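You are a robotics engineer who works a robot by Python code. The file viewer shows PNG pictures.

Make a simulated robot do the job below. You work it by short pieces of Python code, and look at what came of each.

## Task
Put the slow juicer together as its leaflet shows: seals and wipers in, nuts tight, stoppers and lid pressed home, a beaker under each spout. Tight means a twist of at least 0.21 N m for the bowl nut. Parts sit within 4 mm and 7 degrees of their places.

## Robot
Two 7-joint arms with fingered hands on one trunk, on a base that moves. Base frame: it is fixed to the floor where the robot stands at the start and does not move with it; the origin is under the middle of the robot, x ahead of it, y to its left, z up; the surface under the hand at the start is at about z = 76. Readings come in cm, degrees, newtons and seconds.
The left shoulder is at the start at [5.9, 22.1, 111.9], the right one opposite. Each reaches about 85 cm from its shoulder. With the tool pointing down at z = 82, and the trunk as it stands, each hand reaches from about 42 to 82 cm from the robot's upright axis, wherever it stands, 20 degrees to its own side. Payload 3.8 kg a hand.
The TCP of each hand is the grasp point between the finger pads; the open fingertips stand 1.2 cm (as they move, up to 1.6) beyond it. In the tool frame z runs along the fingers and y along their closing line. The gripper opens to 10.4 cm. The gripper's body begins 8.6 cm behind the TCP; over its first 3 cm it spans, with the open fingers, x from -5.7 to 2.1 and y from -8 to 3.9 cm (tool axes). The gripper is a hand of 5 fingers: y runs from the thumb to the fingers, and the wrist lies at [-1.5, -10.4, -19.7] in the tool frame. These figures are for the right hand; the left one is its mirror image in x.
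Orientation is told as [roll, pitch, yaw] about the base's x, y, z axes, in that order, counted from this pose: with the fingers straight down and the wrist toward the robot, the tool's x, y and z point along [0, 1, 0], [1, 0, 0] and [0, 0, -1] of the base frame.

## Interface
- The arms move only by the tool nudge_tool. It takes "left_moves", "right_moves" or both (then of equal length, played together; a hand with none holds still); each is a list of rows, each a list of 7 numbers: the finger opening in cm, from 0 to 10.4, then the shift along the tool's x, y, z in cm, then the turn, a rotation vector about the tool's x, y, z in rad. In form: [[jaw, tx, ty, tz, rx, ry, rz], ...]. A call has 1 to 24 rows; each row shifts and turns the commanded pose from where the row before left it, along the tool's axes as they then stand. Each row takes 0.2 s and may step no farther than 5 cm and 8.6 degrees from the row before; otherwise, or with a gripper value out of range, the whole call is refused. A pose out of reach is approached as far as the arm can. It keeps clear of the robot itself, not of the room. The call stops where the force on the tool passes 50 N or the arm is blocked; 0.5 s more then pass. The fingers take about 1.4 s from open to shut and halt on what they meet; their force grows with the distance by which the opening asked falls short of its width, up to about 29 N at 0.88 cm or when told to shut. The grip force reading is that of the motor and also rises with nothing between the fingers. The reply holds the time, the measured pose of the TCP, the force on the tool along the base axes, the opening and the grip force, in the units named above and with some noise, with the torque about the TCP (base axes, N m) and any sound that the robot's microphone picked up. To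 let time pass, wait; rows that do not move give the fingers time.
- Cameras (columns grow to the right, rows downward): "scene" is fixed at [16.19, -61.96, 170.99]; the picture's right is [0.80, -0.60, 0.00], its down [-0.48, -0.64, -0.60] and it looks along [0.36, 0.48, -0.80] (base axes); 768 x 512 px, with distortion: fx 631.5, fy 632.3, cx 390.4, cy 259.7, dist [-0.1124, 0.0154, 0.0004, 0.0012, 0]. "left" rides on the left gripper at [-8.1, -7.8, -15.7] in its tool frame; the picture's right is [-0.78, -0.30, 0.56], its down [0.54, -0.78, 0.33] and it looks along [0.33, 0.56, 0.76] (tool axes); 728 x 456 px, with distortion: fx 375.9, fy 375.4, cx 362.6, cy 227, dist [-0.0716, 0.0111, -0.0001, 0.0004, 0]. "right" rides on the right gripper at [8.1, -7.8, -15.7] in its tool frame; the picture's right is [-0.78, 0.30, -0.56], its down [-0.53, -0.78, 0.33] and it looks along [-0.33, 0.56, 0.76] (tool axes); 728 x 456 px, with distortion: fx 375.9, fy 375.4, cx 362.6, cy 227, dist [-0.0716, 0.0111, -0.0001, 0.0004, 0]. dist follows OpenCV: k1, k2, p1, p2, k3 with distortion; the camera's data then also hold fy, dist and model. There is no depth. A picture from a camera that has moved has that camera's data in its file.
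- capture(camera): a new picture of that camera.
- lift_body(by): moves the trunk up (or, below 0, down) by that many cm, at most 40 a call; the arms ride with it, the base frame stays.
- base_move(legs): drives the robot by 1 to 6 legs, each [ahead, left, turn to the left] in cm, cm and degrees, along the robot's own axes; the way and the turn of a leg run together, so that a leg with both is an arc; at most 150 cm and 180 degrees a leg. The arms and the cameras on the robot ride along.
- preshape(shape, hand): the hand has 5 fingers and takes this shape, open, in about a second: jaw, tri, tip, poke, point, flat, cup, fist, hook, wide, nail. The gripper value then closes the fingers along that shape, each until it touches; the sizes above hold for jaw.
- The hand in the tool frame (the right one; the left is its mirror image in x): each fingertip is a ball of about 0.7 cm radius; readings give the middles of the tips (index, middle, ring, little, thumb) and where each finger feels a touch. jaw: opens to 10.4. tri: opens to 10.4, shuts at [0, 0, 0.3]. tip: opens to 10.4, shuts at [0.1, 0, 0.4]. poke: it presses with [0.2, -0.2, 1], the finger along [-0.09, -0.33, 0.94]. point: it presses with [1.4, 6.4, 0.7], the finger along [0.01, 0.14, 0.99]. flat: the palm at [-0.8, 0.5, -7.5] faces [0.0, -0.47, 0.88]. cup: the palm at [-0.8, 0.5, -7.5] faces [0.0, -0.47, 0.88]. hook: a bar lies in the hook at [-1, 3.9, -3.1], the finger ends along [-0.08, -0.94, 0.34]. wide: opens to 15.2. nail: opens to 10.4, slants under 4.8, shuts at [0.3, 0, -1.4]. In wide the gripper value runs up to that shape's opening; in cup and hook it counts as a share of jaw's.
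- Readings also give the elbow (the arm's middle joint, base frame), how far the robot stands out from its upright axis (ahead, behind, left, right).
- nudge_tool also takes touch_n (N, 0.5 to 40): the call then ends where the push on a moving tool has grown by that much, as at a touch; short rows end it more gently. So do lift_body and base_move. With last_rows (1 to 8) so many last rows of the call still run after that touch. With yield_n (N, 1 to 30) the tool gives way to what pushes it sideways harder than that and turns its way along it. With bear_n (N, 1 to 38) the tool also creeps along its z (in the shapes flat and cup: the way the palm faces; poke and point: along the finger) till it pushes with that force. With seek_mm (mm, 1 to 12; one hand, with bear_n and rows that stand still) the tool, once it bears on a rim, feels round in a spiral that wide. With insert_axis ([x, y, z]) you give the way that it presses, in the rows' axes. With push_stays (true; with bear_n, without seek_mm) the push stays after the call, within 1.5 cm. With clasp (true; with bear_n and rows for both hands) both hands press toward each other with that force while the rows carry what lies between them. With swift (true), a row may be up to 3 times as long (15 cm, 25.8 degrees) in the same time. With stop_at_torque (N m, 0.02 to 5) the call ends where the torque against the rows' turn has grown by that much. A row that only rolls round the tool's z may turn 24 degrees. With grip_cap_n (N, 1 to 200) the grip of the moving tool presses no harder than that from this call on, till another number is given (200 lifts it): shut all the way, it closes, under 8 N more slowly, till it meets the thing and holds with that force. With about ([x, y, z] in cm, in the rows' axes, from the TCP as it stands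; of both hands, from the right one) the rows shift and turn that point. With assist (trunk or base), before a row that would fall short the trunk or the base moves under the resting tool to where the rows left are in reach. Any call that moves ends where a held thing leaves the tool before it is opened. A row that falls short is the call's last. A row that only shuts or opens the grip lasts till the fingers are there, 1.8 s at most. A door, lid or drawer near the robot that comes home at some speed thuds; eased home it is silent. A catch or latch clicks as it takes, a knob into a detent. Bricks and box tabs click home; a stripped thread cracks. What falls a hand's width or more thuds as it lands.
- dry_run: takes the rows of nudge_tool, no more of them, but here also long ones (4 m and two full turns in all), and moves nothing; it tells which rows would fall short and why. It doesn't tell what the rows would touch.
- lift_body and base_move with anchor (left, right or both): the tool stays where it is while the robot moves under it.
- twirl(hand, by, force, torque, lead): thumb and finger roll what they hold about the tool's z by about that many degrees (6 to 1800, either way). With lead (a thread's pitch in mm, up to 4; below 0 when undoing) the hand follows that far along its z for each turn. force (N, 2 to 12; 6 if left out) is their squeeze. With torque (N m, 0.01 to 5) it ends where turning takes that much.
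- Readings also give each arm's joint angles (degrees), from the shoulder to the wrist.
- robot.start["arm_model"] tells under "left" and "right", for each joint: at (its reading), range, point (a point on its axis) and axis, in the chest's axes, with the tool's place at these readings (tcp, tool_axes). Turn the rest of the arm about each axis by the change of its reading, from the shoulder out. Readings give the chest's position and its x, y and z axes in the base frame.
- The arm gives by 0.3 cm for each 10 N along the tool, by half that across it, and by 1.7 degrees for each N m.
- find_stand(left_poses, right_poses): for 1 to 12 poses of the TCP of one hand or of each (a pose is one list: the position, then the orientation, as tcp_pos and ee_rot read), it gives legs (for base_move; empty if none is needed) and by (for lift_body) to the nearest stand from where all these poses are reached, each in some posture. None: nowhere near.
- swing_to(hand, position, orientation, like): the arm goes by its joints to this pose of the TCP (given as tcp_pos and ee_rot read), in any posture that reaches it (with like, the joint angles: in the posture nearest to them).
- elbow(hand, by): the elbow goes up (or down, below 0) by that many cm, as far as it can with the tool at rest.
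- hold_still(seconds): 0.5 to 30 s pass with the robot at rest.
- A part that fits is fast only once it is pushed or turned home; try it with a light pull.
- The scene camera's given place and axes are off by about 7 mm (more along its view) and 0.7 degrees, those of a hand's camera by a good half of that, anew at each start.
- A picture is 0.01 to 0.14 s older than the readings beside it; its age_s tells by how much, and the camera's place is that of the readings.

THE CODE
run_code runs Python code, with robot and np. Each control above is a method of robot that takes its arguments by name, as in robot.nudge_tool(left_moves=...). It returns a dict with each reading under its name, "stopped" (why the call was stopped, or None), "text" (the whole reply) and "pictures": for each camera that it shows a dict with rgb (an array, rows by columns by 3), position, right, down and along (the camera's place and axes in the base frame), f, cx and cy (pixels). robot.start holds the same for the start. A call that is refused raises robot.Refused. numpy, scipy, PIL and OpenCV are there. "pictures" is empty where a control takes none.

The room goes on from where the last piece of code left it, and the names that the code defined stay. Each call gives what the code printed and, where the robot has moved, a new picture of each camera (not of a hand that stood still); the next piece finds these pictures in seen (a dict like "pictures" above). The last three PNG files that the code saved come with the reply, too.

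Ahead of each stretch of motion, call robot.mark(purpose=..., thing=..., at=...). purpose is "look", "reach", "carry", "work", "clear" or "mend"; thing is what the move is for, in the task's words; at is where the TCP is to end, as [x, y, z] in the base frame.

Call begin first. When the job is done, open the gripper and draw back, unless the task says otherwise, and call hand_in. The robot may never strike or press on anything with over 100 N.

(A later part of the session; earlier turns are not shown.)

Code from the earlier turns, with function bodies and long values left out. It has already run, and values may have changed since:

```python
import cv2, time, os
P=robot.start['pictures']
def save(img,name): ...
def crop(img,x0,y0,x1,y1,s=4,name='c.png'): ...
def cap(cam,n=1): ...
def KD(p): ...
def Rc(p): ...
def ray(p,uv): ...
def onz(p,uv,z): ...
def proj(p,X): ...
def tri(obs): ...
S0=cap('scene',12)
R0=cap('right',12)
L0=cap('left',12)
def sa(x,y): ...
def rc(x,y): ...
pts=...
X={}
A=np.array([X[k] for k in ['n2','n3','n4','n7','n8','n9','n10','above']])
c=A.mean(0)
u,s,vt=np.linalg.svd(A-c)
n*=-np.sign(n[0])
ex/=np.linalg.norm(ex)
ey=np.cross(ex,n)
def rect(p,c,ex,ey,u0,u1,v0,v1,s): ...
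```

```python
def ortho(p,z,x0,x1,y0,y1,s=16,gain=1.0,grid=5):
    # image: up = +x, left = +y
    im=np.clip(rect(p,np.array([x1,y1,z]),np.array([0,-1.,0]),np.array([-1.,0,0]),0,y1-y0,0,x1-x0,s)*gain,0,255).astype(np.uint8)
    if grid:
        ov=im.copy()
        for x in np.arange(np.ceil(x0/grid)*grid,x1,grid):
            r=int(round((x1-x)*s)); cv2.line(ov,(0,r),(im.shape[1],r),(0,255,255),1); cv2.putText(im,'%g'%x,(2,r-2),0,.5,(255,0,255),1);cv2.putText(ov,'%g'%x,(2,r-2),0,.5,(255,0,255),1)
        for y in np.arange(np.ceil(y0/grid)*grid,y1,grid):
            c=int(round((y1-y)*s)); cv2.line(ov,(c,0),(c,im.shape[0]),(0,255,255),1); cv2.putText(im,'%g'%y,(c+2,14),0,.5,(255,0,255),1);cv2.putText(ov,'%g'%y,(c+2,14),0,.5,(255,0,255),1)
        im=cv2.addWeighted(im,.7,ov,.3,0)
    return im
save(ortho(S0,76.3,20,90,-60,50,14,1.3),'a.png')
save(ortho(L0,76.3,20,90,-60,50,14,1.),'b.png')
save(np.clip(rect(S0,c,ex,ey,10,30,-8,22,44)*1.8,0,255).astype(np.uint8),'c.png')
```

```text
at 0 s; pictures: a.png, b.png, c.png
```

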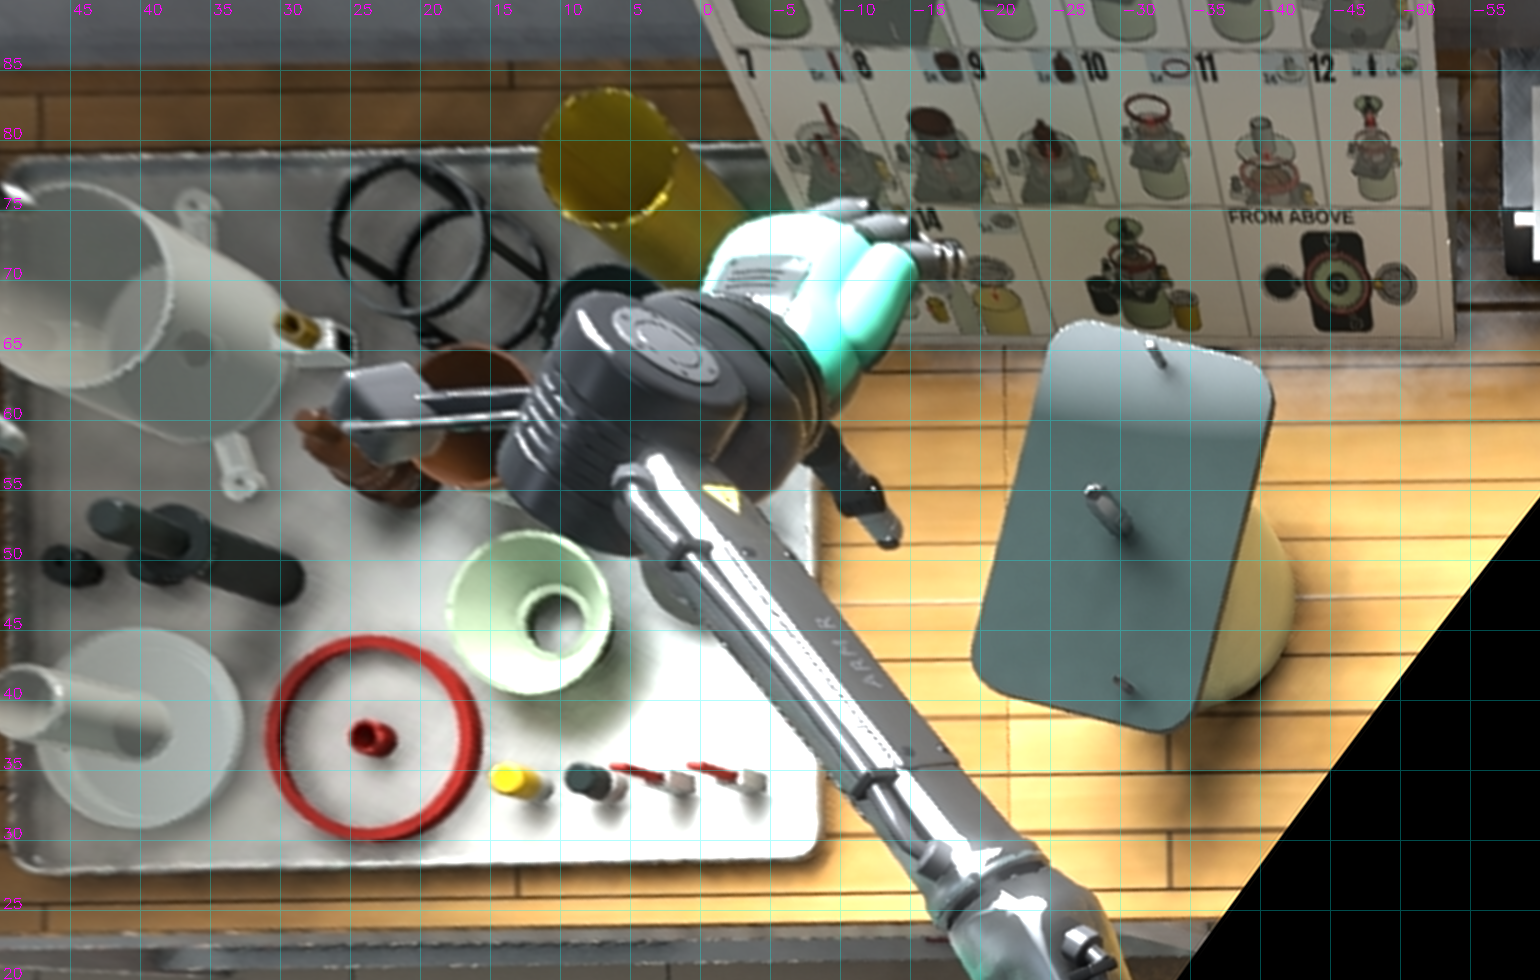

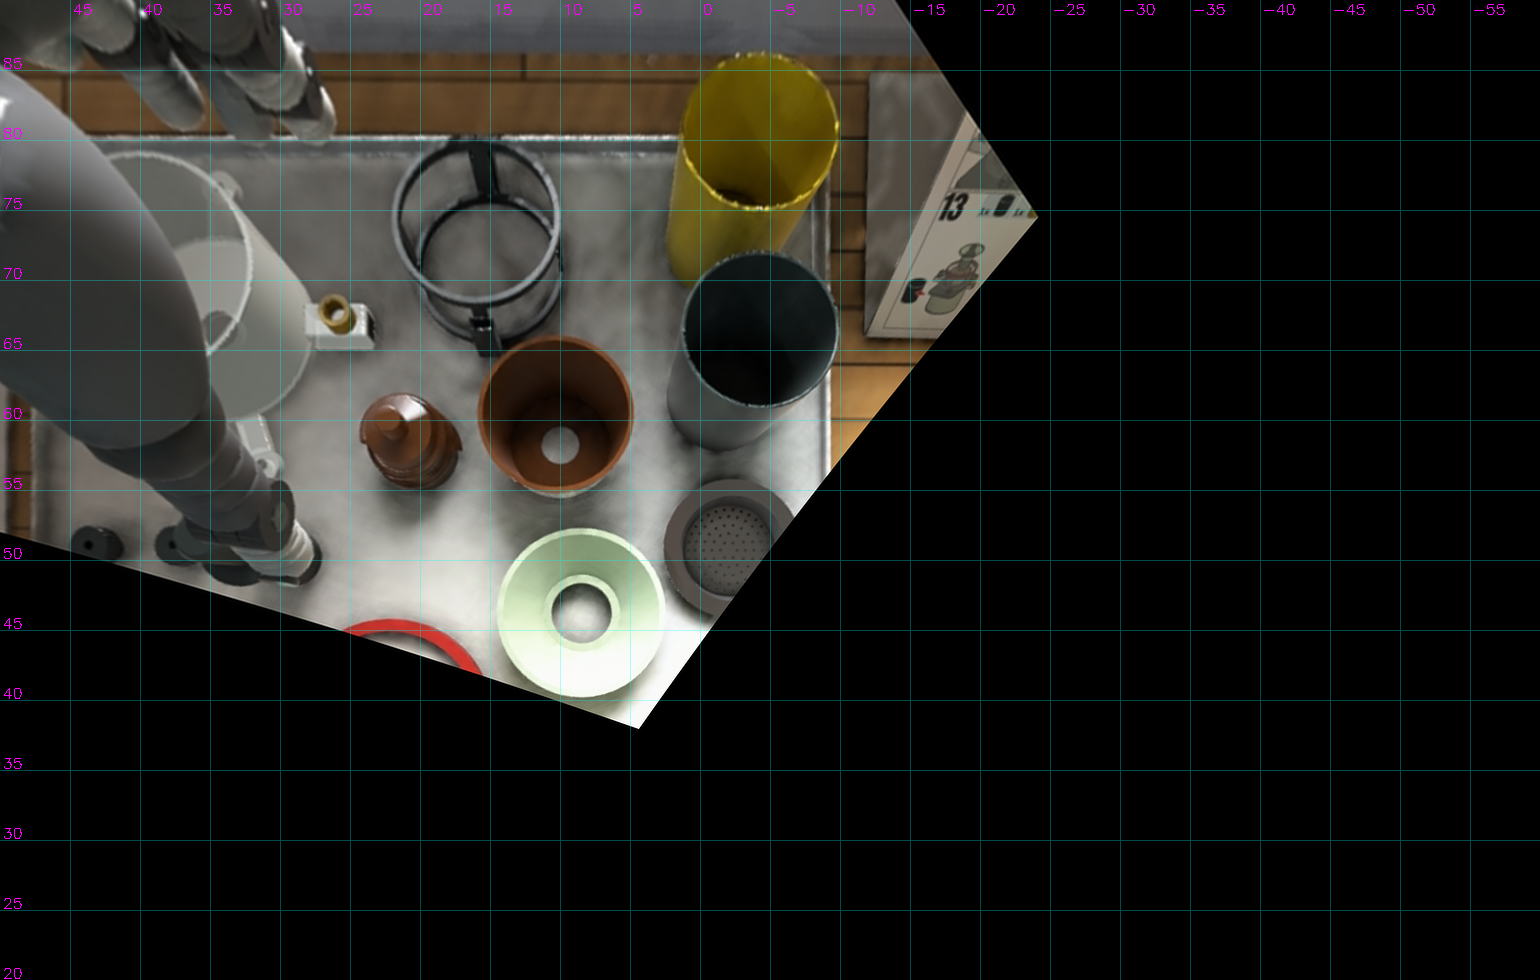

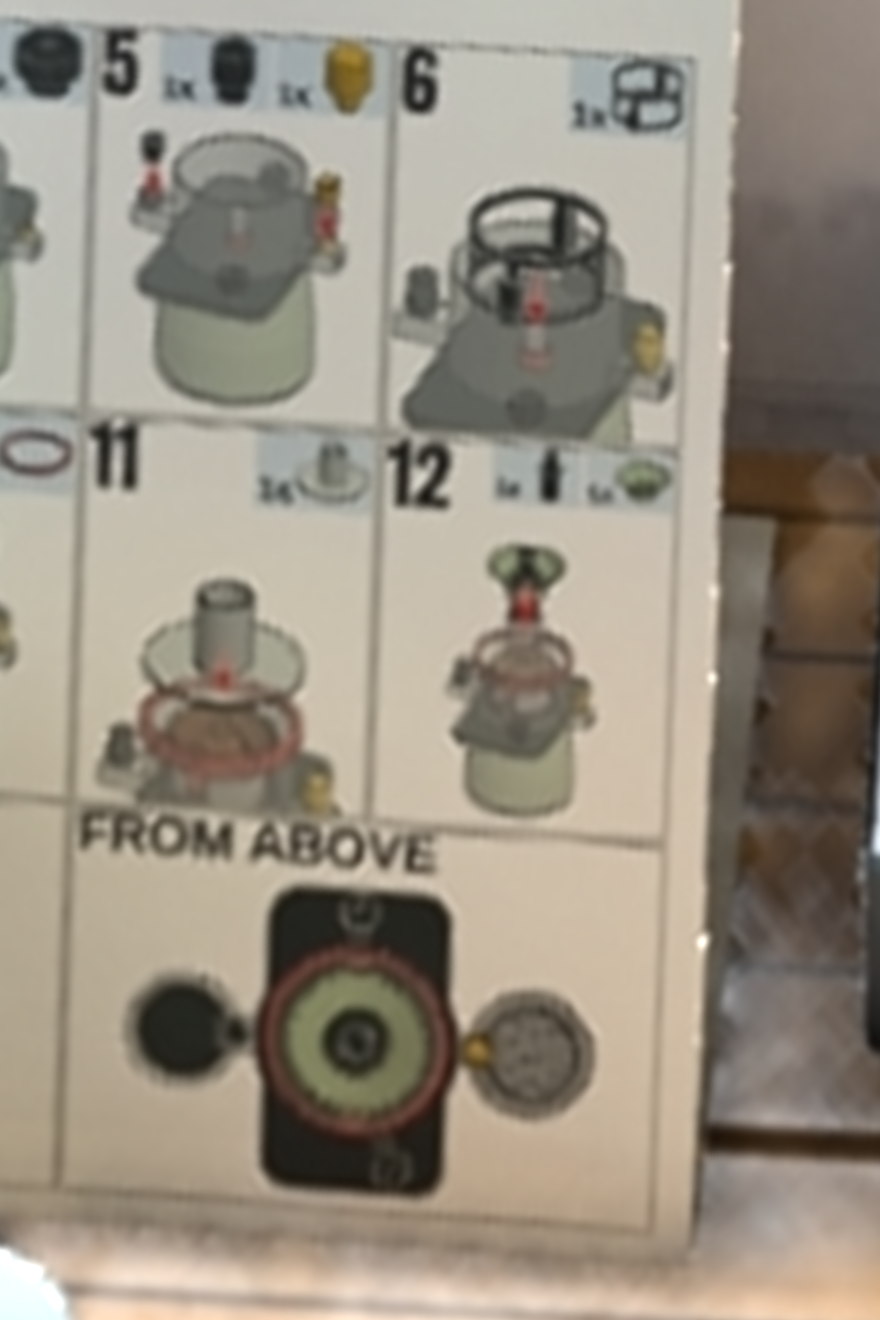

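```python
for i in range(5):
    p=robot.capture(camera='left')['pictures']['left']; print(p['position'],np.round(p['along']*100,3),np.round(p['right']*100,3))
from scipy.spatial.transform import Rotation as Rot, Slerp
from scipy.optimize import least_squares
RT0=np.array([[0,1,0],[1,0,0],[0,0,-1.]]).T
def rpy2R(r): return Rot.from_euler('xyz',r,degrees=True).as_matrix()@RT0
def R2rpy(R): return Rot.from_matrix(R@RT0.T).as_euler('xyz',degrees=True)
st=dict(robot.start)
for h,p in(('left',L0),('right',R0)):
    R=rpy2R(st[h+'_ee_rot']); print(h,R.T@(p['position']-np.array(st[h+'_tcp_pos'])),np.round(Rc(p)@R,4))
print(robot.find_stand(left_poses=[[38,22,77.5,0,0,0],[47.7,-34.5,96,0,0,-50]]))
print(robot.find_stand(right_poses=[[38,22,77.5,0,0,50],[47.7,-34.5,96,0,0,0]]))
print(robot.find_stand(left_poses=[[66.5,34.5,83,0,0,0],[47.7,-34.5,103,0,0,-20]]))
print([m for m in dir(robot) if not m.startswith('_')])
```

```text
[ 45.59   8.09 119.67] [ 55.43  33.43 -76.23] [-29.61 -77.67 -55.59]
[ 45.59   8.09 119.67] [ 55.43  33.43 -76.23] [-29.61 -77.67 -55.59]
[ 45.59   8.09 119.67] [ 55.43  33.43 -76.23] [-29.61 -77.67 -55.59]
[ 45.59   8.09 119.67] [ 55.43  33.43 -76.23] [-29.61 -77.67 -55.59]
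[ 45.59   8.09 119.67] [ 55.43  33.43 -76.23] [-29.61 -77.67 -55.59]
left [ -8.03  -7.6  -15.67] [[-0.78 -0.3   0.55]
 [ 0.53 -0.78  0.33]
 [ 0.33  0.55  0.76]]
right [  8.05  -7.77 -15.7 ] [[-0.78  0.3  -0.56]
 [-0.54 -0.78  0.33]
 [-0.33  0.56  0.76]]
{'stopped': None, 'text': 'legs: [[-7.5, -15.0, 0.0], [0.0, 0.0, -15.0]]\nby: 0.0', 'legs': [[-7.5, -15.0, 0.0], [0.0, 0.0, -15.0]], 'by': 0.0, 'pictures': {}}
{'stopped': None, 'text': 'legs: []\nby: 0.0', 'legs': [], 'by': 0.0, 'pictures': {}}
{'stopped': None, 'text': 'legs: [[-7.5, 7.5, 0.0], [0.0, 0.0, -60.0]]\nby: 0.0', 'legs': [[-7.5, 7.5, 0.0], [0.0, 0.0, -60.0]], 'by': 0.0, 'pictures': {}}
['Refused', 'start']
at 0 s; pictures: scene
```

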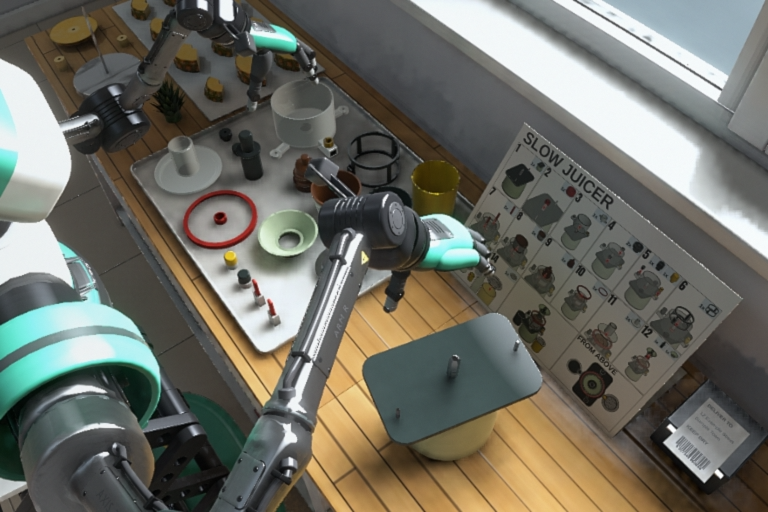

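```python
AM=robot.start['arm_model']
def fk_chest(h,q):
    m=AM[h]; T=np.eye(4); pts=[]
    for i in range(7):
        a=np.array(m['axis'][i]); a=a/np.linalg.norm(a); p=np.array(m['point'][i])
        pts.append(T[:3,:3]@p+T[:3,3])
        Ri=Rot.from_rotvec(a*np.radians(q[i]-m['at'][i])).as_matrix(); Ti=np.eye(4); Ti[:3,:3]=Ri; Ti[:3,3]=p-Ri@p; T=T@Ti
    return T[:3,:3]@np.array(m['tcp'])+T[:3,3], T[:3,:3]@np.array(m['tool_axes']).T, np.array(pts)
def chest(s=None,d=(0,0,0),yaw=0):
    s=s or st; Rz=Rot.from_euler('z',yaw,degrees=True).as_matrix()
    return np.array(s['chest position'])+np.array(d), Rz@np.array(s['chest axes']).T
def fk(h,q,ch=None):
    c,C=ch or chest(); p,R,pts=fk_chest(h,q); return c+C@p,C@R,pts@C.T+c
for h in('left','right'):
    p,R,pts=fk(h,st[h+'_joint angles']); print(p,R2rpy(R),st[h+'_tcp_pos'],pts[3],st[h+'_elbow']); print(pts)
def ik(h,pos,R,ch=None,q0=None,w=0.002):
    m=AM[h]; lo,hi=np.array(m['range']).T; q0=np.clip(np.array(q0 if q0 is not None else st[h+'_joint angles'],float),lo+3.1,hi-3.1)
    def f(q):
        p,Rr,_=fk(h,q,ch); return np.r_[p-pos,Rot.from_matrix(Rr@R.T).as_rotvec()*30,w*(q-(lo+hi)/2)/(hi-lo)*100]
    r=least_squares(f,q0,bounds=(lo+3,hi-3),max_nfev=60); return r.x,np.linalg.norm(r.fun[:6])
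items={'seal':(38,22,77.5),'bowl':(66.5,34.5,83),'nut1':(50.7,42.5,78),'nut2':(50.7,36.3,78),'pusher':(50.5,29.5,86),'lid':(39,38.5,82),'ystop':(34.5,10.5,79),'wip':(34.5,-4.8,81),'hop':(46.3,8.5,80),'sieve':(50.5,-1.5,78),'str':(58,10,82),'aug':(58,20.5,82),'cage':(70.5,15,82),'bd':(62,-2,84),'by':(72,-2,84),'shaft':(47.7,-34.5,95),'top':(47.7,-34.5,118)}
for h in('right','left'):
  for dy in(0,-12):
    print(h,dy)
    for k,v in items.items():
        ok=[y for y in range(-90,91,30) if ik(h,np.array(v),rpy2R([0,0,y]),chest(d=(0,dy,0)))[1]<0.2]
        print('  ',k,ok)
```

```text
[ 53.29  16.13 104.21] [0.06 0.07 0.09] [53.2, 16.16, 104.03] [29.28 34.29 99.04] [29.59, 34.42, 99.18]
[[  5.95  15.17 112.  ]
 [  5.95  22.07 112.  ]
 [ 12.35  26.08 107.55]
 [ 29.28  34.29  99.04]
 [ 35.52  29.48 106.57]
 [ 42.87  17.59 123.95]
 [ 46.17  17.6  119.56]]
[ 47.38 -28.75 106.33] [-0.04  0.02 -0.09] [47.4, -28.75, 106.18] [  9.5  -48.38 124.67] [9.46, -48.38, 124.63]
[[  5.95 -15.24 112.  ]
 [  5.95 -22.15 112.  ]
 [  6.17 -30.15 115.57]
 [  9.5  -48.38 124.67]
 [ 19.37 -43.95 126.09]
 [ 36.94 -30.22 126.05]
 [ 40.24 -30.23 121.67]]
right 0
   seal []
   bowl []
   nut1 []
   nut2 []
   pusher []
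   lid []
   ystop []
   wip [60, 90]
   hop []
   sieve []
   str []
   aug []
   cage []
   bd []
   by []
   shaft [-90, -60, -30, 0, 30, 60, 90]
   top [-90, -60, -30, 0, 30, 60, 90]
right -12
   seal []
   bowl []
   nut1 []
   nut2 []
   pusher []
   lid []
   ystop []
   wip []
   hop []
   sieve []
   str []
   aug []
   cage []
   bd []
   by []
   shaft [-90, -60, -30, 0, 30, 60, 90]
   top [-60, -30, 0, 30, 60, 90]
left 0
   seal [-90, -60, -30, 30, 60, 90]
   bowl [-60, -30, 0, 30, 60, 90]
   nut1 [-90, -60, -30, 0, 30, 60, 90]
   nut2 [-90, -60, -30, 0, 30, 60, 90]
   pusher [-90, -60, -30, 0, 30, 60, 90]
   lid [-90, -60, -30, 0, 30, 60, 90]
   ystop [-90, -60, 30, 60]
   wip [-90, -60, -30, 0, 30]
   hop [-90, -60, -30, 0, 30, 60]
   sieve [-90, -60, -30, 0, 30, 60, 90]
   str [-90, -60, -30, 0, 30, 60]
   aug [-90, -60, -30, 0, 30, 60, 90]
   cage [-60, -30, 0, 30, 60]
   bd [-90, -60, -30, 0, 30, 60]
   by [-30, 0]
   shaft []
   top []
left -12
   seal [-90, -60, -30, 0, 30, 60, 90]
   bowl [-30, 0, 30, 60, 90]
   nut1 [-60, -30, 0, 30, 60, 90]
   nut2 [-90, -60, -30, 0, 30, 60, 90]
   pusher [-90, -60, -30, 0, 30, 60, 90]
   lid [-90, -60, -30, 0, 30, 60, 90]
   ystop [-90, -60, 60]
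   wip [-90, -60, 30, 60]
   hop [-90, -60, -30, 0, 30, 60]
   sieve [-90, -60, -30, 0, 30, 60]
   str [-90, -60, -30, 0, 30, 60, 90]
   aug [-90, -60, -30, 0, 30, 60, 90]
   cage [-30, 0, 30, 60]
   bd [-90, -60, -30, 0, 30, 60]
   by [-30, 0, 30]
   shaft [-90, -60, -30, 0]
   top [-90, -60, -30]
at 0 s; pictures: none, as the robot has not moved
```

```python
AX={h:np.array([np.array(a)/np.linalg.norm(a) for a in AM[h]['axis']]) for h in AM}
PT={h:np.array(AM[h]['point']) for h in AM}
def rodr(a,t):
    K=np.array([[0,-a[2],a[1]],[a[2],0,-a[0]],[-a[1],a[0],0]]); return np.eye(3)+np.sin(t)*K+(1-np.cos(t))*K@K
def fkJ(h,q,ch):
    c,C=ch; R=C.copy(); t=c.copy(); P_=np.zeros((7,3)); A_=np.zeros((7,3)); dq=np.radians(np.array(q)-AM[h]['at'])
    for i in range(7):
        P_[i]=R@PT[h][i]+t; A_[i]=R@AX[h][i]; Ri=rodr(AX[h][i],dq[i]); t=t+R@(PT[h][i]-Ri@PT[h][i]); R=R@Ri
    p=R@np.array(AM[h]['tcp'])+t; Rt=R@np.array(AM[h]['tool_axes']).T
    J=np.r_[np.cross(A_,p-P_).T,A_.T*30]
    return p,Rt,P_,J
def ik1(h,pos,R,ch,q0,it=60,mg=3):
    lo,hi=np.array(AM[h]['range']).T; lo=lo+mg;hi=hi-mg; q=np.clip(np.array(q0,float),lo,hi)
    for k in range(it):
        p,Rt,P_,J=fkJ(h,q,ch); e=np.r_[pos-p,cv2.Rodrigues(R@Rt.T)[0].ravel()*30]; n=np.linalg.norm(e)
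        if n<0.02: break
        if n>15: e=e*15/n
        free=np.ones(7,bool)
        for _ in range(3):
            Jf=J*free; d=np.degrees(Jf.T@np.linalg.solve(Jf@Jf.T+np.eye(6)*(1+min(n,15)),e))
            bad=((q<=lo+1e-6)&(d<0))|((q>=hi-1e-6)&(d>0))
            if not bad.any(): break
            free&=~bad
        q=np.clip(q+d,lo,hi)
    return q,n
SEEDS=[[65,27,-25,113,35,-110,36],[40,20,20,80,0,-60,0],[60,40,50,70,40,-60,40],[6,100,20,110,94,-60,44],[70,10,60,60,-40,-40,-40],[50,60,40,80,90,-60,60],[50,20,0,80,-90,60,-120]]
def ikm(h,pos,R,ch=None):
    ch=ch or chest(); best=None
    for s in SEEDS:
        q,n=ik1(h,np.array(pos,float),R,ch,s)
        if n<0.1: return q,n
        if best is None or n<best[1]: best=(q,n)
    return best
t0=time.time()
for h,dy in(('right',0),('right',12),('left',-20)):
    print(h,dy)
    for k,v in items.items():
        ok=[y for y in range(-90,91,30) if ikm(h,np.array(v),rpy2R([0,0,y]),chest(d=(0,dy,0)))[1]<0.2]
        print('  ',k,ok)
print(time.time()-t0)
print(ikm('right',[38,22,77.5],rpy2R([0,0,50])))
```

```text
right 0
   seal [0, 30, 60, 90]
   bowl []
   nut1 []
   nut2 []
   pusher [60]
   lid []
   ystop [-90, -60, -30, 0, 30, 60, 90]
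   wip [-90, -60, -30, 0, 60, 90]
   hop [-90, -60, -30, 0, 30, 60, 90]
   sieve [-90, -60, -30, 0, 30, 60, 90]
   str [-30, 0, 30, 60, 90]
   aug [0, 30, 60]
   cage []
   bd [-60, -30, 0, 30, 60, 90]
   by [-30, 0, 30]
   shaft [-90, -60, -30, 0, 30, 60, 90]
   top [-90, -60, -30, 0, 30, 60, 90]
right 12
   seal [-90, -60, -30, 0, 30, 60, 90]
   bowl []
   nut1 []
   nut2 [30, 60, 90]
   pusher [-30, 0, 30, 60, 90]
   lid [30, 60, 90]
   ystop [-90, -60, -30, 0, 30, 60, 90]
   wip [-90, -60, 60, 90]
   hop [-90, -60, -30, 0, 30, 60, 90]
   sieve [-90, -60, -30, 0, 30, 60, 90]
   str [-90, -60, -30, 0, 30, 60, 90]
   aug [-60, -30, 0, 30, 60, 90]
   cage [0, 30]
   bd [-90, -60, -30, 0, 30, 60, 90]
   by [-60, -30, 0, 30]
   shaft [-90, -60, -30, 0, 30, 60, 90]
   top [-90, -60, -30, 0, 30, 60]
left -20
   seal [-90, -60, -30, 0, 30, 60, 90]
   bowl [0, 30, 60]
   nut1 [-30, 0, 30, 60, 90]
   nut2 [-60, -30, 0, 30, 60, 90]
   pusher [-90, -60, -30, 0, 30, 60, 90]
   lid [-90, -60, -30, 0, 30, 60, 90]
   ystop [-90, -60, -30, 90]
   wip [-90, -60, 60, 90]
   hop [-90, -60, -30, 0, 30, 60, 90]
   sieve [-90, -60, -30, 0, 30, 60, 90]
   str [-90, -60, -30, 0, 30, 60, 90]
   aug [-90, -60, -30, 0, 30, 60, 90]
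   cage [-30, 0, 30, 60]
   bd [-90, -60, -30, 0, 30, 60, 90]
   by [-30, 0, 30, 60]
   shaft [-90, -60, -30, 0, 30]
   top [-90, -60, -30, 0, 30]
31.879032611846924
(array([ 48.34,  -2.41, -71.21,  94.66,  19.37, -74.56,  29.1 ]), np.float64(0.00017080450854789324))
at 0 s; pictures: none, as the robot has not moved
```

```python
SEEDS=[[65,27,-25,113,35,-110,36],[48,0,-60,90,20,-70,30],[40,20,20,80,0,-60,0],[6,100,20,110,94,-60,44],[90,40,-70,60,60,-60,40],[120,40,-110,60,70,-60,0],[110,20,-110,60,0,-80,-90],[100,20,-90,60,-90,60,120],[50,20,-30,80,90,60,-120]]
for dy in(-16,-20,-24):
    print(dy)
    for k,v in {'bowl':(66.5,34.5,83),'bowlup':(66.5,34.5,96),'place':(47.7,-34.5,97),'nearnut':(38.3,-33.6,91.5),'farnut':(57.5,-37,91.5),'nut1':(50.7,42.5,77.5),'dstop':(49.8,-26.7,95)}.items():
        ok=[y for y in range(-120,91,15) if ikm('left',np.array(v),rpy2R([0,0,y]),chest(d=(0,dy,0)))[1]<0.2]
        print('  ',k,ok)
print(robot.find_stand(left_poses=[[66.5,34.5,83,0,0,15],[47.7,-34.5,103,0,0,-5],[47.7,-34.5,97,0,0,-5]])['text'])
print(robot.find_stand(left_poses=[[38.3,-33.6,91.5,0,0,70]])['text'])
print(robot.find_stand(right_poses=[[50.7,36.3,77.5,0,0,60]])['text'])
print(robot.find_stand(right_poses=[[38.3,-33.6,91.5,0,0,-95]])['text'])
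```

```text
-16
   bowl [-15, 0, 15, 30, 45, 60, 75, 90]
   bowlup [-15, 0, 15, 30, 45, 60, 75, 90]
   place [-120, -105, -90, -75, -60, -45, -30, -15, 0, 15, 30]
   nearnut [-120, -105, -90, -75, -60, -45, -30, -15, 0, 15, 30]
   farnut [-75, -60, -45, -30, -15, 0]
   nut1 [-45, -30, -15, 0, 15, 30, 45, 60, 75, 90]
   dstop [-120, -105, -90, -75, -60, -45, -30, -15, 0, 15, 30, 45, 60, 75]
-20
   bowl [0, 15, 30, 45, 60, 75]
   bowlup [0, 15, 30, 45, 60, 75]
   place [-120, -105, -90, -75, -60, -45, -30, -15, 0, 15, 30, 45]
   nearnut [-120, -105, -90, -75, -60, -45, -30, -15, 0, 15, 30, 45, 60]
   farnut [-90, -75, -60, -45, -30, -15, 0, 15]
   nut1 [-30, -15, 0, 15, 30, 45, 60, 75, 90]
   dstop [-120, -105, -90, -75, -60, -45, -30, -15, 0, 15, 30, 45, 60, 75, 90]
-24
   bowl [15, 30, 45, 60]
   bowlup [15, 30, 45, 60]
   place [-120, -105, -90, -75, -60, -45, -30, -15, 0, 15, 30, 45, 60, 75]
   nearnut [-120, -105, -90, -75, -60, -45, -30, -15, 0, 15, 30, 45, 60, 75, 90]
   farnut [-105, -90, -75, -60, -45, -30, -15, 0, 15, 30, 45]
   nut1 [-15, 0, 15, 30, 45, 60, 75, 90]
   dstop [-120, -105, -90, -75, -60, -45, -30, -15, 0, 15, 30, 45, 60, 75, 90]
legs: [[-7.5, -7.5, 0.0], [0.0, 0.0, -30.0]]
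by: -10.0
legs: [[-7.5, -30.0, 0.0]]
by: 0.0
legs: [[0.0, 15.0, 0.0]]
by: -10.0
legs: []
by: 0.0
at 0 s; pictures: scene
```

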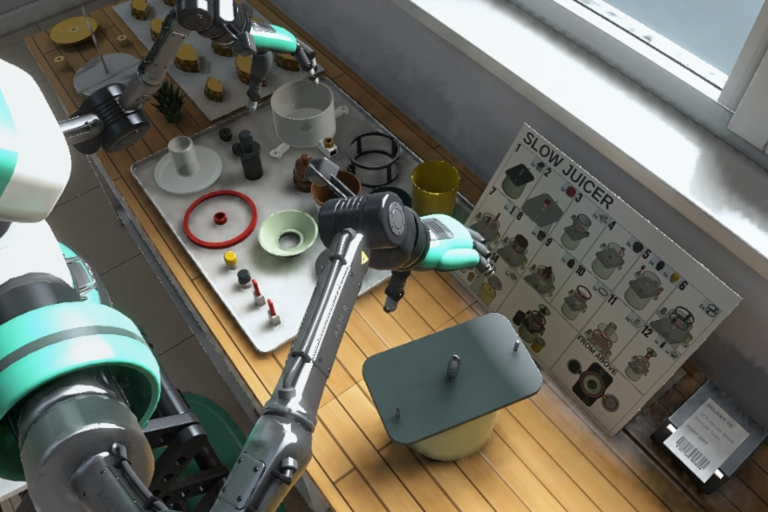

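```python
VIEWS={'S0':S0,'L0':L0,'R0':R0}
def upd(r,pr=True,keys=None):
    global st
    st=dict(st); st.update({k:v for k,v in r.items() if k!='pictures'})
    if pr: print(r['text'])
    return r
robot.mark(purpose='reach',thing='shaft seal',at=[53.2,-5.8,104])
r=upd(robot.base_move(legs=[[0,-22,0]]))
S1=cap('scene',3);L1=cap('left',3);R1=cap('right',3); VIEWS.update(S1=S1,L1=L1,R1=R1)
for h,p in(('left',L1),('right',R1)):
    R=rpy2R(st[h+'_ee_rot']); print(h,p['position'],R.T@(p['position']-np.array(st[h+'_tcp_pos'])),np.round(Rc(p)@R,4).tolist())
```

```text
t: 4.8
left_tcp_pos: [53.36, 7.55, 104.16]
left_ee_rot: [0.1, 0.0, 0.1]
left_wrist_force: [-0.7, -0.4, -0.2]
left_ft_torque: [0.01, 0.0, 0.0]
left_opening: 10.38
left_finger_force: 0.0
left_shape: jaw
left_fingertips: [[-0.63, 5.78, 0.31], [1.16, 5.93, 0.4], [2.8, 6.03, 0.05], [4.28, 5.66, -1.85], [0.0, -5.91, 0.26]]
left_joint angles: [65.1, 27.2, -25.5, 113.5, 35.5, -115.1, 36.1]
left_elbow: [29.15, 25.87, 99.1]
right_tcp_pos: [47.37, -37.03, 106.23]
right_ee_rot: [0.1, 0.0, -0.1]
right_wrist_force: [-0.6, 0.3, -0.1]
right_ft_torque: [0.04, 0.01, 0.0]
right_opening: 10.38
right_finger_force: 0.1
right_shape: jaw
right_fingertips: [[0.6, 5.81, 0.28], [-1.07, 5.87, 0.42], [-2.82, 5.79, 0.04], [-4.3, 5.66, -1.88], [-0.04, -5.9, 0.18]]
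right_joint angles: [6.3, 114.1, 20.6, 122.9, 94.1, -61.7, 44.5]
right_elbow: [9.45, -56.98, 124.55]
trunk travel left (down, up): [-20.0, 25.6]
robot x, y, heading: [0.04, -8.78, -0.2]
stands out: [60.9, 31.6, 41.7, 56.2]
chest position: [2.01, -8.67, 112.64]
chest axes: [[0.9851, -0.0001, -0.1721], [0.0001, 1.0, 0.0], [0.1721, -0.0001, 0.9851]]
stops so far: 1
stopped in leg 1: the robot was blocked (the scanner: something stands in the base's way); the commanded pose is now the measured one
left [ 45.54  -0.58 119.63] [ -8.09  -7.83 -15.48] [[-0.7765, -0.2975, 0.5555], [0.5358, -0.7757, 0.3335], [0.3317, 0.5566, 0.7617]]
right [ 39.59 -29.18 121.94] [  7.86  -7.79 -15.7 ] [[-0.7743, 0.2985, -0.558], [-0.5371, -0.7762, 0.3302], [-0.3346, 0.5554, 0.7613]]
at 5 s; pictures: scene, right, left
```

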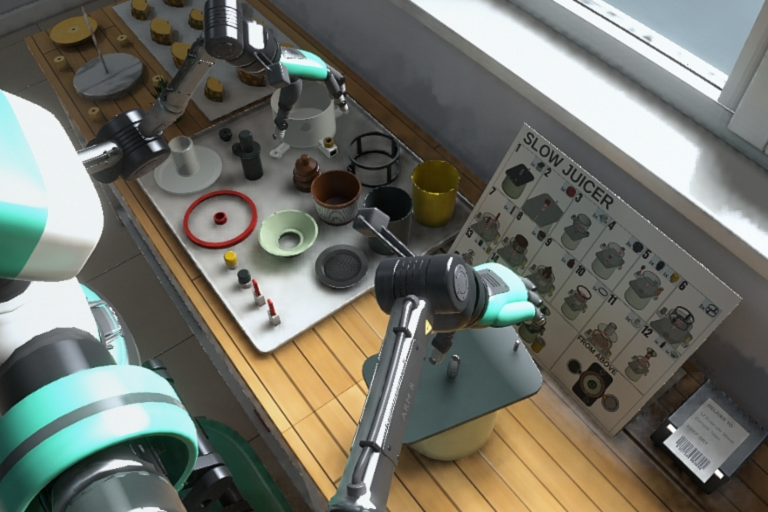

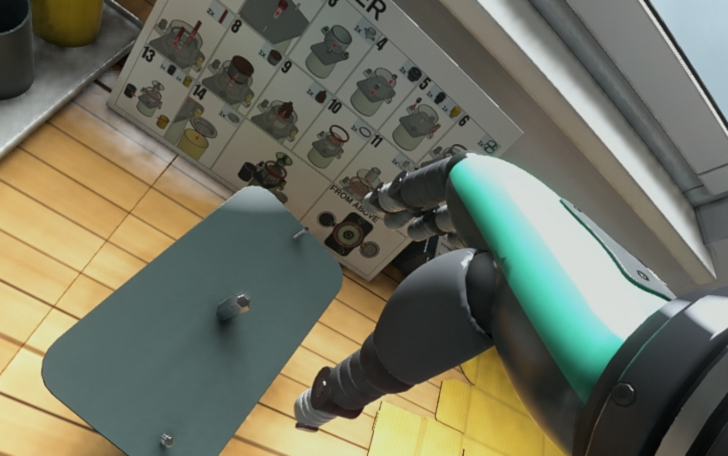

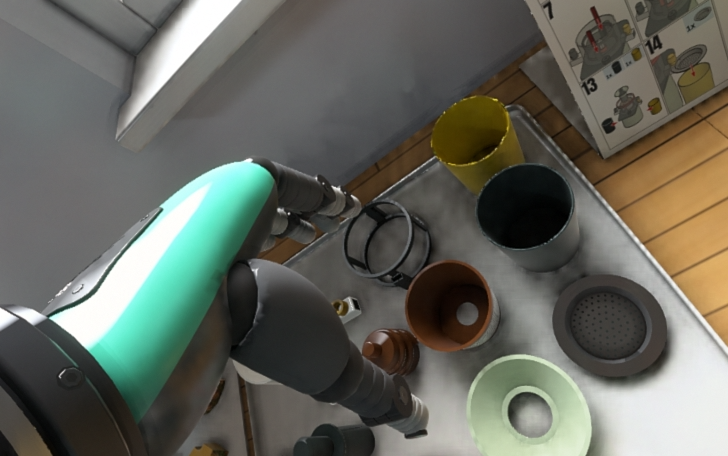

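```python
def gam(im,g=0.5): return (255*(np.clip(im,0,255)/255.)**g).astype(np.uint8)
crop(gam(S0['avg']),0,150,400,512,3,'a.png')
crop(gam(S1['avg']),0,150,400,512,3,'b.png')
save(ortho(dict(S0,avg=gam(S0['avg'])),0,-20,80,-50,100,8,1,10),'c.png')
print(proj(S0,[[0,0,0],[25,0,0],[0,-30,0],[0,0,30],[25,-35,0],[25,-35,76]]))
```

```text
[[200.96 526.88]
 [281.46 473.03]
 [258.82 628.73]
 [167.52 493.6 ]
 [354.67 583.43]
 [330.03 497.73]]
at 5 s; pictures: a.png, b.png, c.png
```

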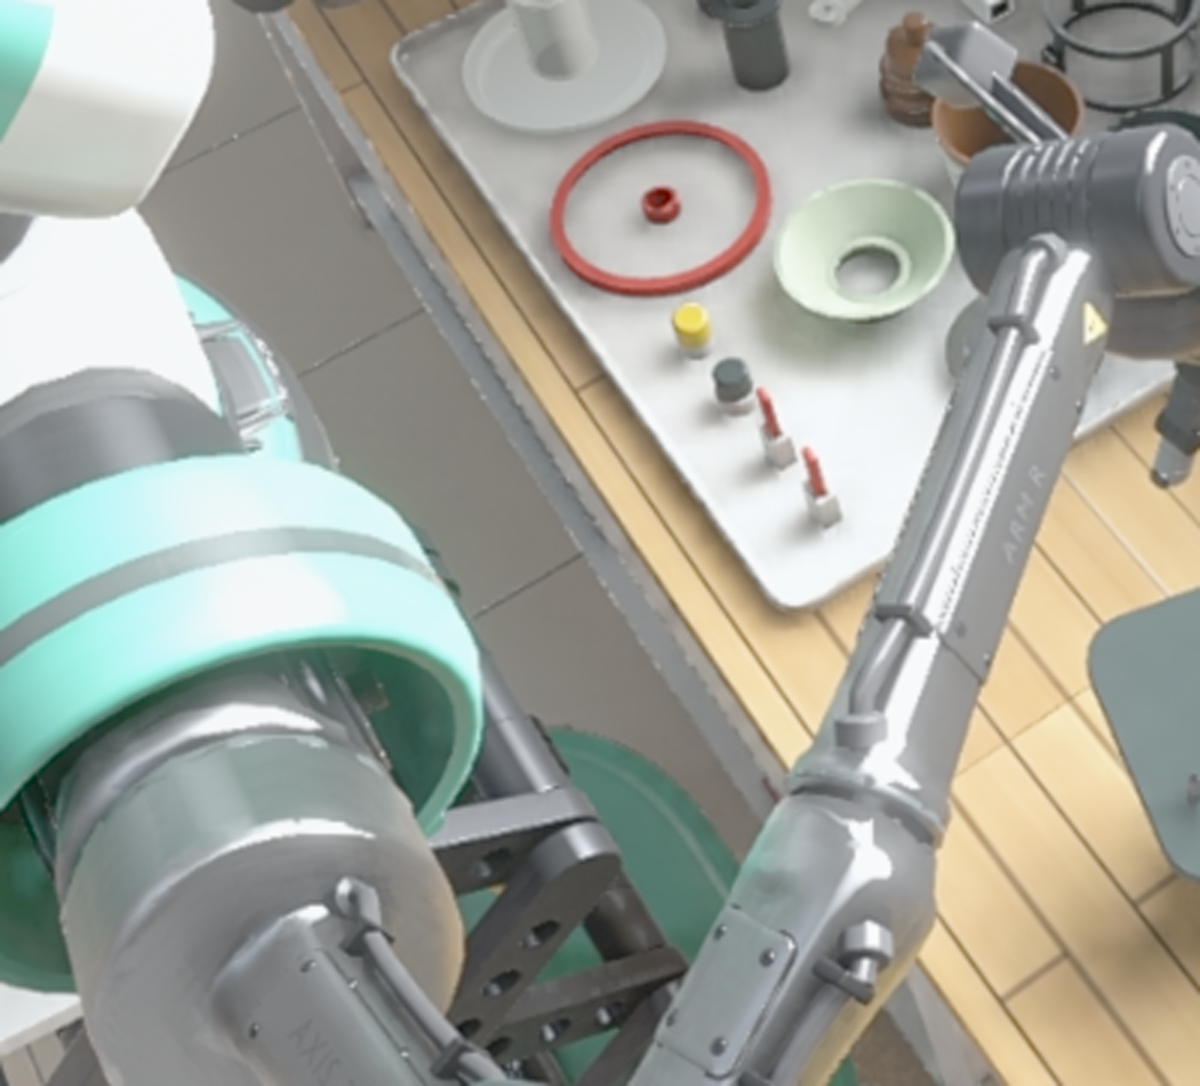

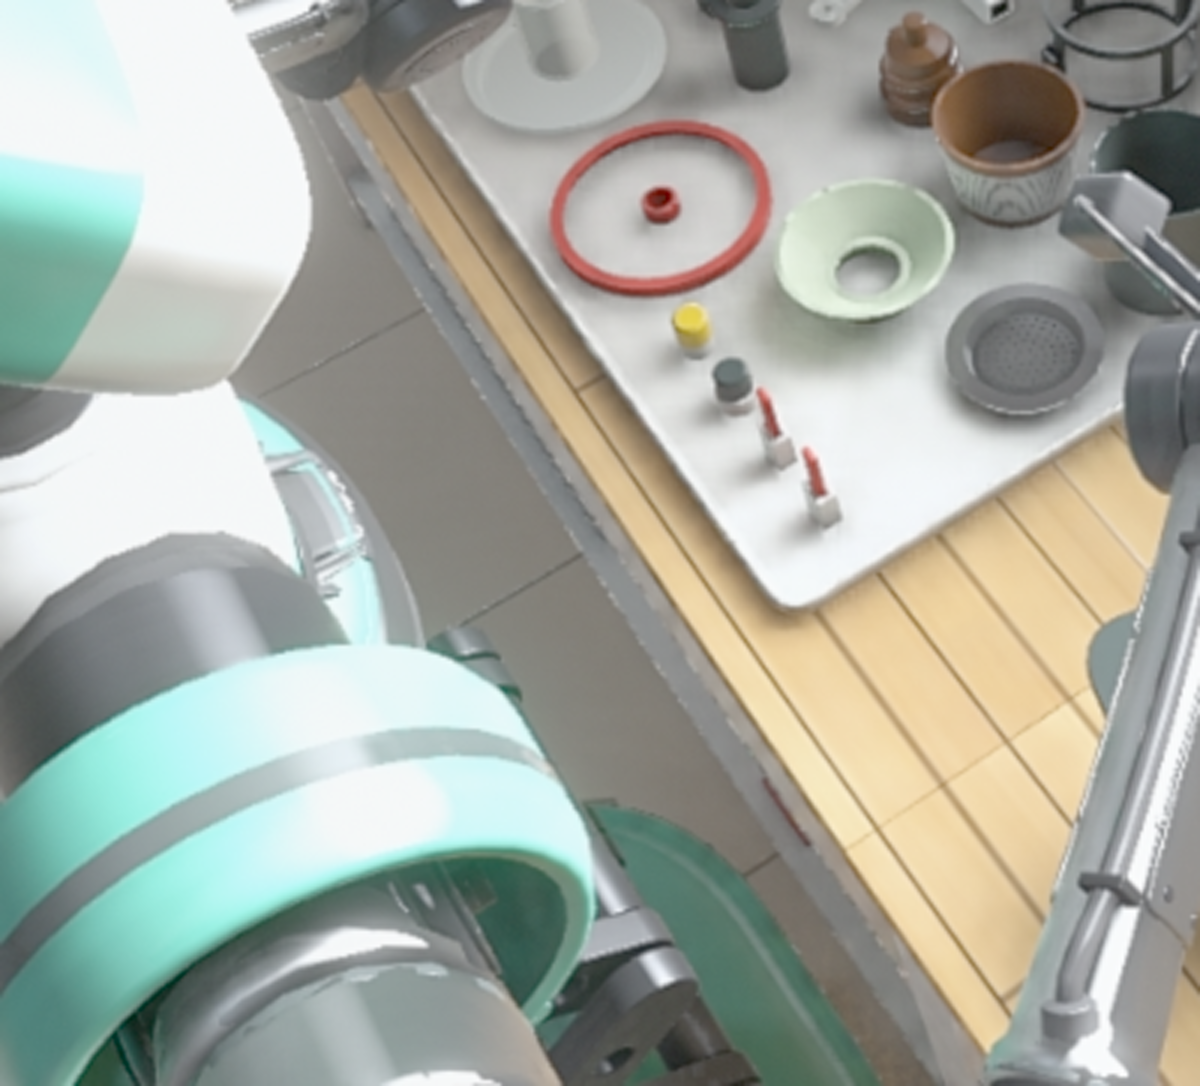

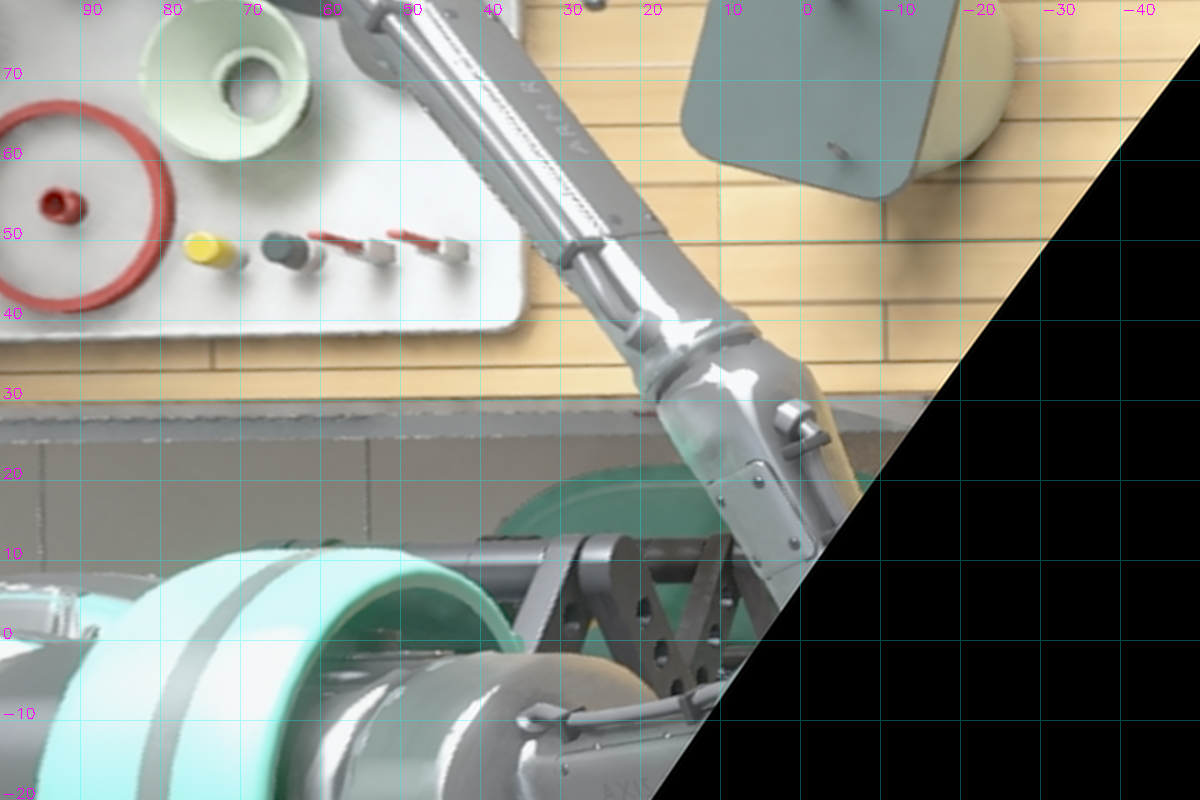

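```python
def okp(h,pos,rpy):
    r=robot.find_stand(**{h+'_poses':[list(map(float,pos))+list(map(float,rpy))]})
    return (r.get('legs')==[] and abs(r.get('by') or 0)<1e-6), r.get('legs'), r.get('by')
t0=time.time()
for k,v in {'seal':(38,22,77.5),'bowl':(66.5,34.5,83),'place':(47.7,-34.5,97),'placeup':(47.7,-34.5,104),'shaft':(47.7,-34.5,90),'dstop':(49.8,-26.7,95)}.items():
    ok=[y for y in range(-90,61,15) if ikm('left',np.array(v),rpy2R([0,0,y]))[1]<0.2]
    print(k,ok,[ (y,okp('left',v,[0,0,y])) for y in (-60,-30,-15)])
print(time.time()-t0)
```

```text
seal [-90, -75, -60, -45, -30, -15, 0, 15, 30, 45, 60] [(-60, (True, [], 0.0)), (-30, (True, [], 0.0)), (-15, (True, [], 0.0))]
bowl [-45, -30, -15, 0, 15, 30, 45, 60] [(-60, (False, [[0.0, 15.0, 0.0], [0.0, 0.0, -15.0]], -20.0)), (-30, (False, [[0.0, 7.5, 0.0]], -20.0)), (-15, (False, [[0.0, 7.5, 0.0]], -10.0))]
place [-90, -75, -60, -45, -30, -15] [(-60, (False, [[-7.5, -7.5, 0.0], [0.0, 0.0, -15.0]], 0.0)), (-30, (False, [[-7.5, -15.0, 0.0]], 0.0)), (-15, (False, [[-7.5, -15.0, 0.0]], 0.0))]
placeup [-90, -75, -60, -45, -30, -15] [(-60, (False, [[-7.5, -22.5, 0.0]], 0.0)), (-30, (False, [[-7.5, -15.0, 0.0]], 0.0)), (-15, (False, [[-7.5, -7.5, 0.0], [0.0, 0.0, -15.0]], 0.0))]
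shaft [-90, -75, -60, -45, -30, -15] [(-60, (False, [[-7.5, -7.5, 0.0], [0.0, 0.0, -15.0]], 0.0)), (-30, (False, [[-7.5, -15.0, 0.0]], 0.0)), (-15, (False, [[-7.5, -15.0, 0.0]], 0.0))]
dstop [-90, -75, -60, -45, -30, -15, 0, 15, 30] [(-60, (True, [], 0.0)), (-30, (True, [], 0.0)), (-15, (True, [], 0.0))]
15.929123401641846
at 5 s; pictures: scene
```

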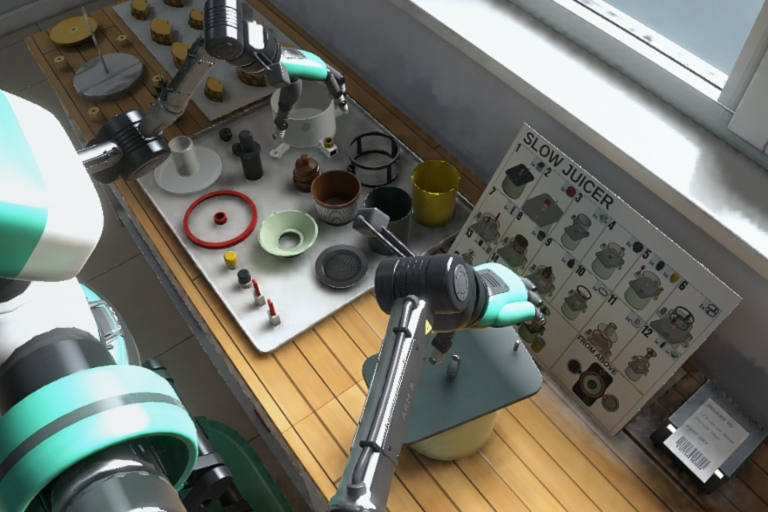

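```python
def cur(h): return np.array(st[h+'_tcp_pos'],float), rpy2R(st[h+'_ee_rot'])
def asR(o): 
    o=np.array(o,float)
    if o.shape==(3,3): return o
    if o.ndim==0: return rpy2R([0,0,float(o)])
    return rpy2R(o)
def torows(p0,R0,poses):
    rows=[]
    for p,R,j in poses:
        R=asR(R); p=np.array(p,float)
        rows.append([float(j)]+[float(x) for x in R0.T@(p-p0)]+[float(x) for x in Rot.from_matrix(R0.T@R).as_rotvec()]); p0,R0=p,R
    return rows
def dry(h,poses,pr=True):
    p0,R0=cur(h); r=robot.dry_run(**{h+'_moves':torows(p0,R0,[(p,R,5) for p,R in poses])})
    if pr: print(r['text'])
    return r
for y in(-60,-45,-30):
    print('--',y); dry('left',[((45,-15,106),y),((47.7,-34.5,104),y),((47.7,-34.5,96),y)])
print('bowl'); dry('left',[((66.5,34.5,97),-15),((66.5,34.5,83),-15)])
print('bowl'); dry('left',[((66.5,34.5,97),15),((66.5,34.5,83),15)])
print('R seal'); dry('right',[((42,0,100),30),((38,22,90),55),((38,22,77.5),55)])
```

```text
-- -60
every row is in reach
left fingertips at the last pose, as now bent (base frame): [[50.0, -39.8, 95.8], [51.5, -39.0, 95.7], [53.0, -38.3, 96.1], [54.2, -37.3, 98.0], [44.6, -29.4, 95.9]]
-- -45
every row is in reach
left fingertips at the last pose, as now bent (base frame): [[51.3, -39.0, 95.8], [52.5, -37.9, 95.7], [53.8, -36.8, 96.1], [54.7, -35.5, 98.0], [43.4, -30.3, 95.9]]
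-- -30
every row is in reach
left fingertips at the last pose, as now bent (base frame): [[52.3, -37.9, 95.8], [53.2, -36.5, 95.7], [54.2, -35.1, 96.1], [54.7, -33.6, 98.0], [42.5, -31.5, 95.9]]
bowl
every row is in reach
left fingertips at the last pose, as now bent (base frame): [[71.9, 32.4, 82.6], [72.4, 34.0, 82.5], [72.9, 35.6, 82.9], [73.0, 37.2, 84.8], [60.7, 36.0, 82.7]]
bowl
every row is in reach
left fingertips at the last pose, as now bent (base frame): [[72.2, 35.4, 82.6], [71.8, 37.1, 82.5], [71.5, 38.7, 82.9], [70.8, 40.1, 84.8], [60.7, 33.0, 82.8]]
R seal
right hand would fall short: row 1, 2, 3 (row 1: joint 2 at its end (1 is at the shoulder); short by 5.4 cm and 4.0 degrees; another posture of the arm reaches the last pose; with assist the robot looks for a place from which the rows are in reach)
right fingertips at the last pose, as now bent (base frame): [[40.7, 26.8, 77.2], [42.2, 25.9, 77.1], [43.5, 24.9, 77.5], [44.7, 23.9, 79.4], [34.5, 16.9, 77.3]]
at 5 s; pictures: scene
```

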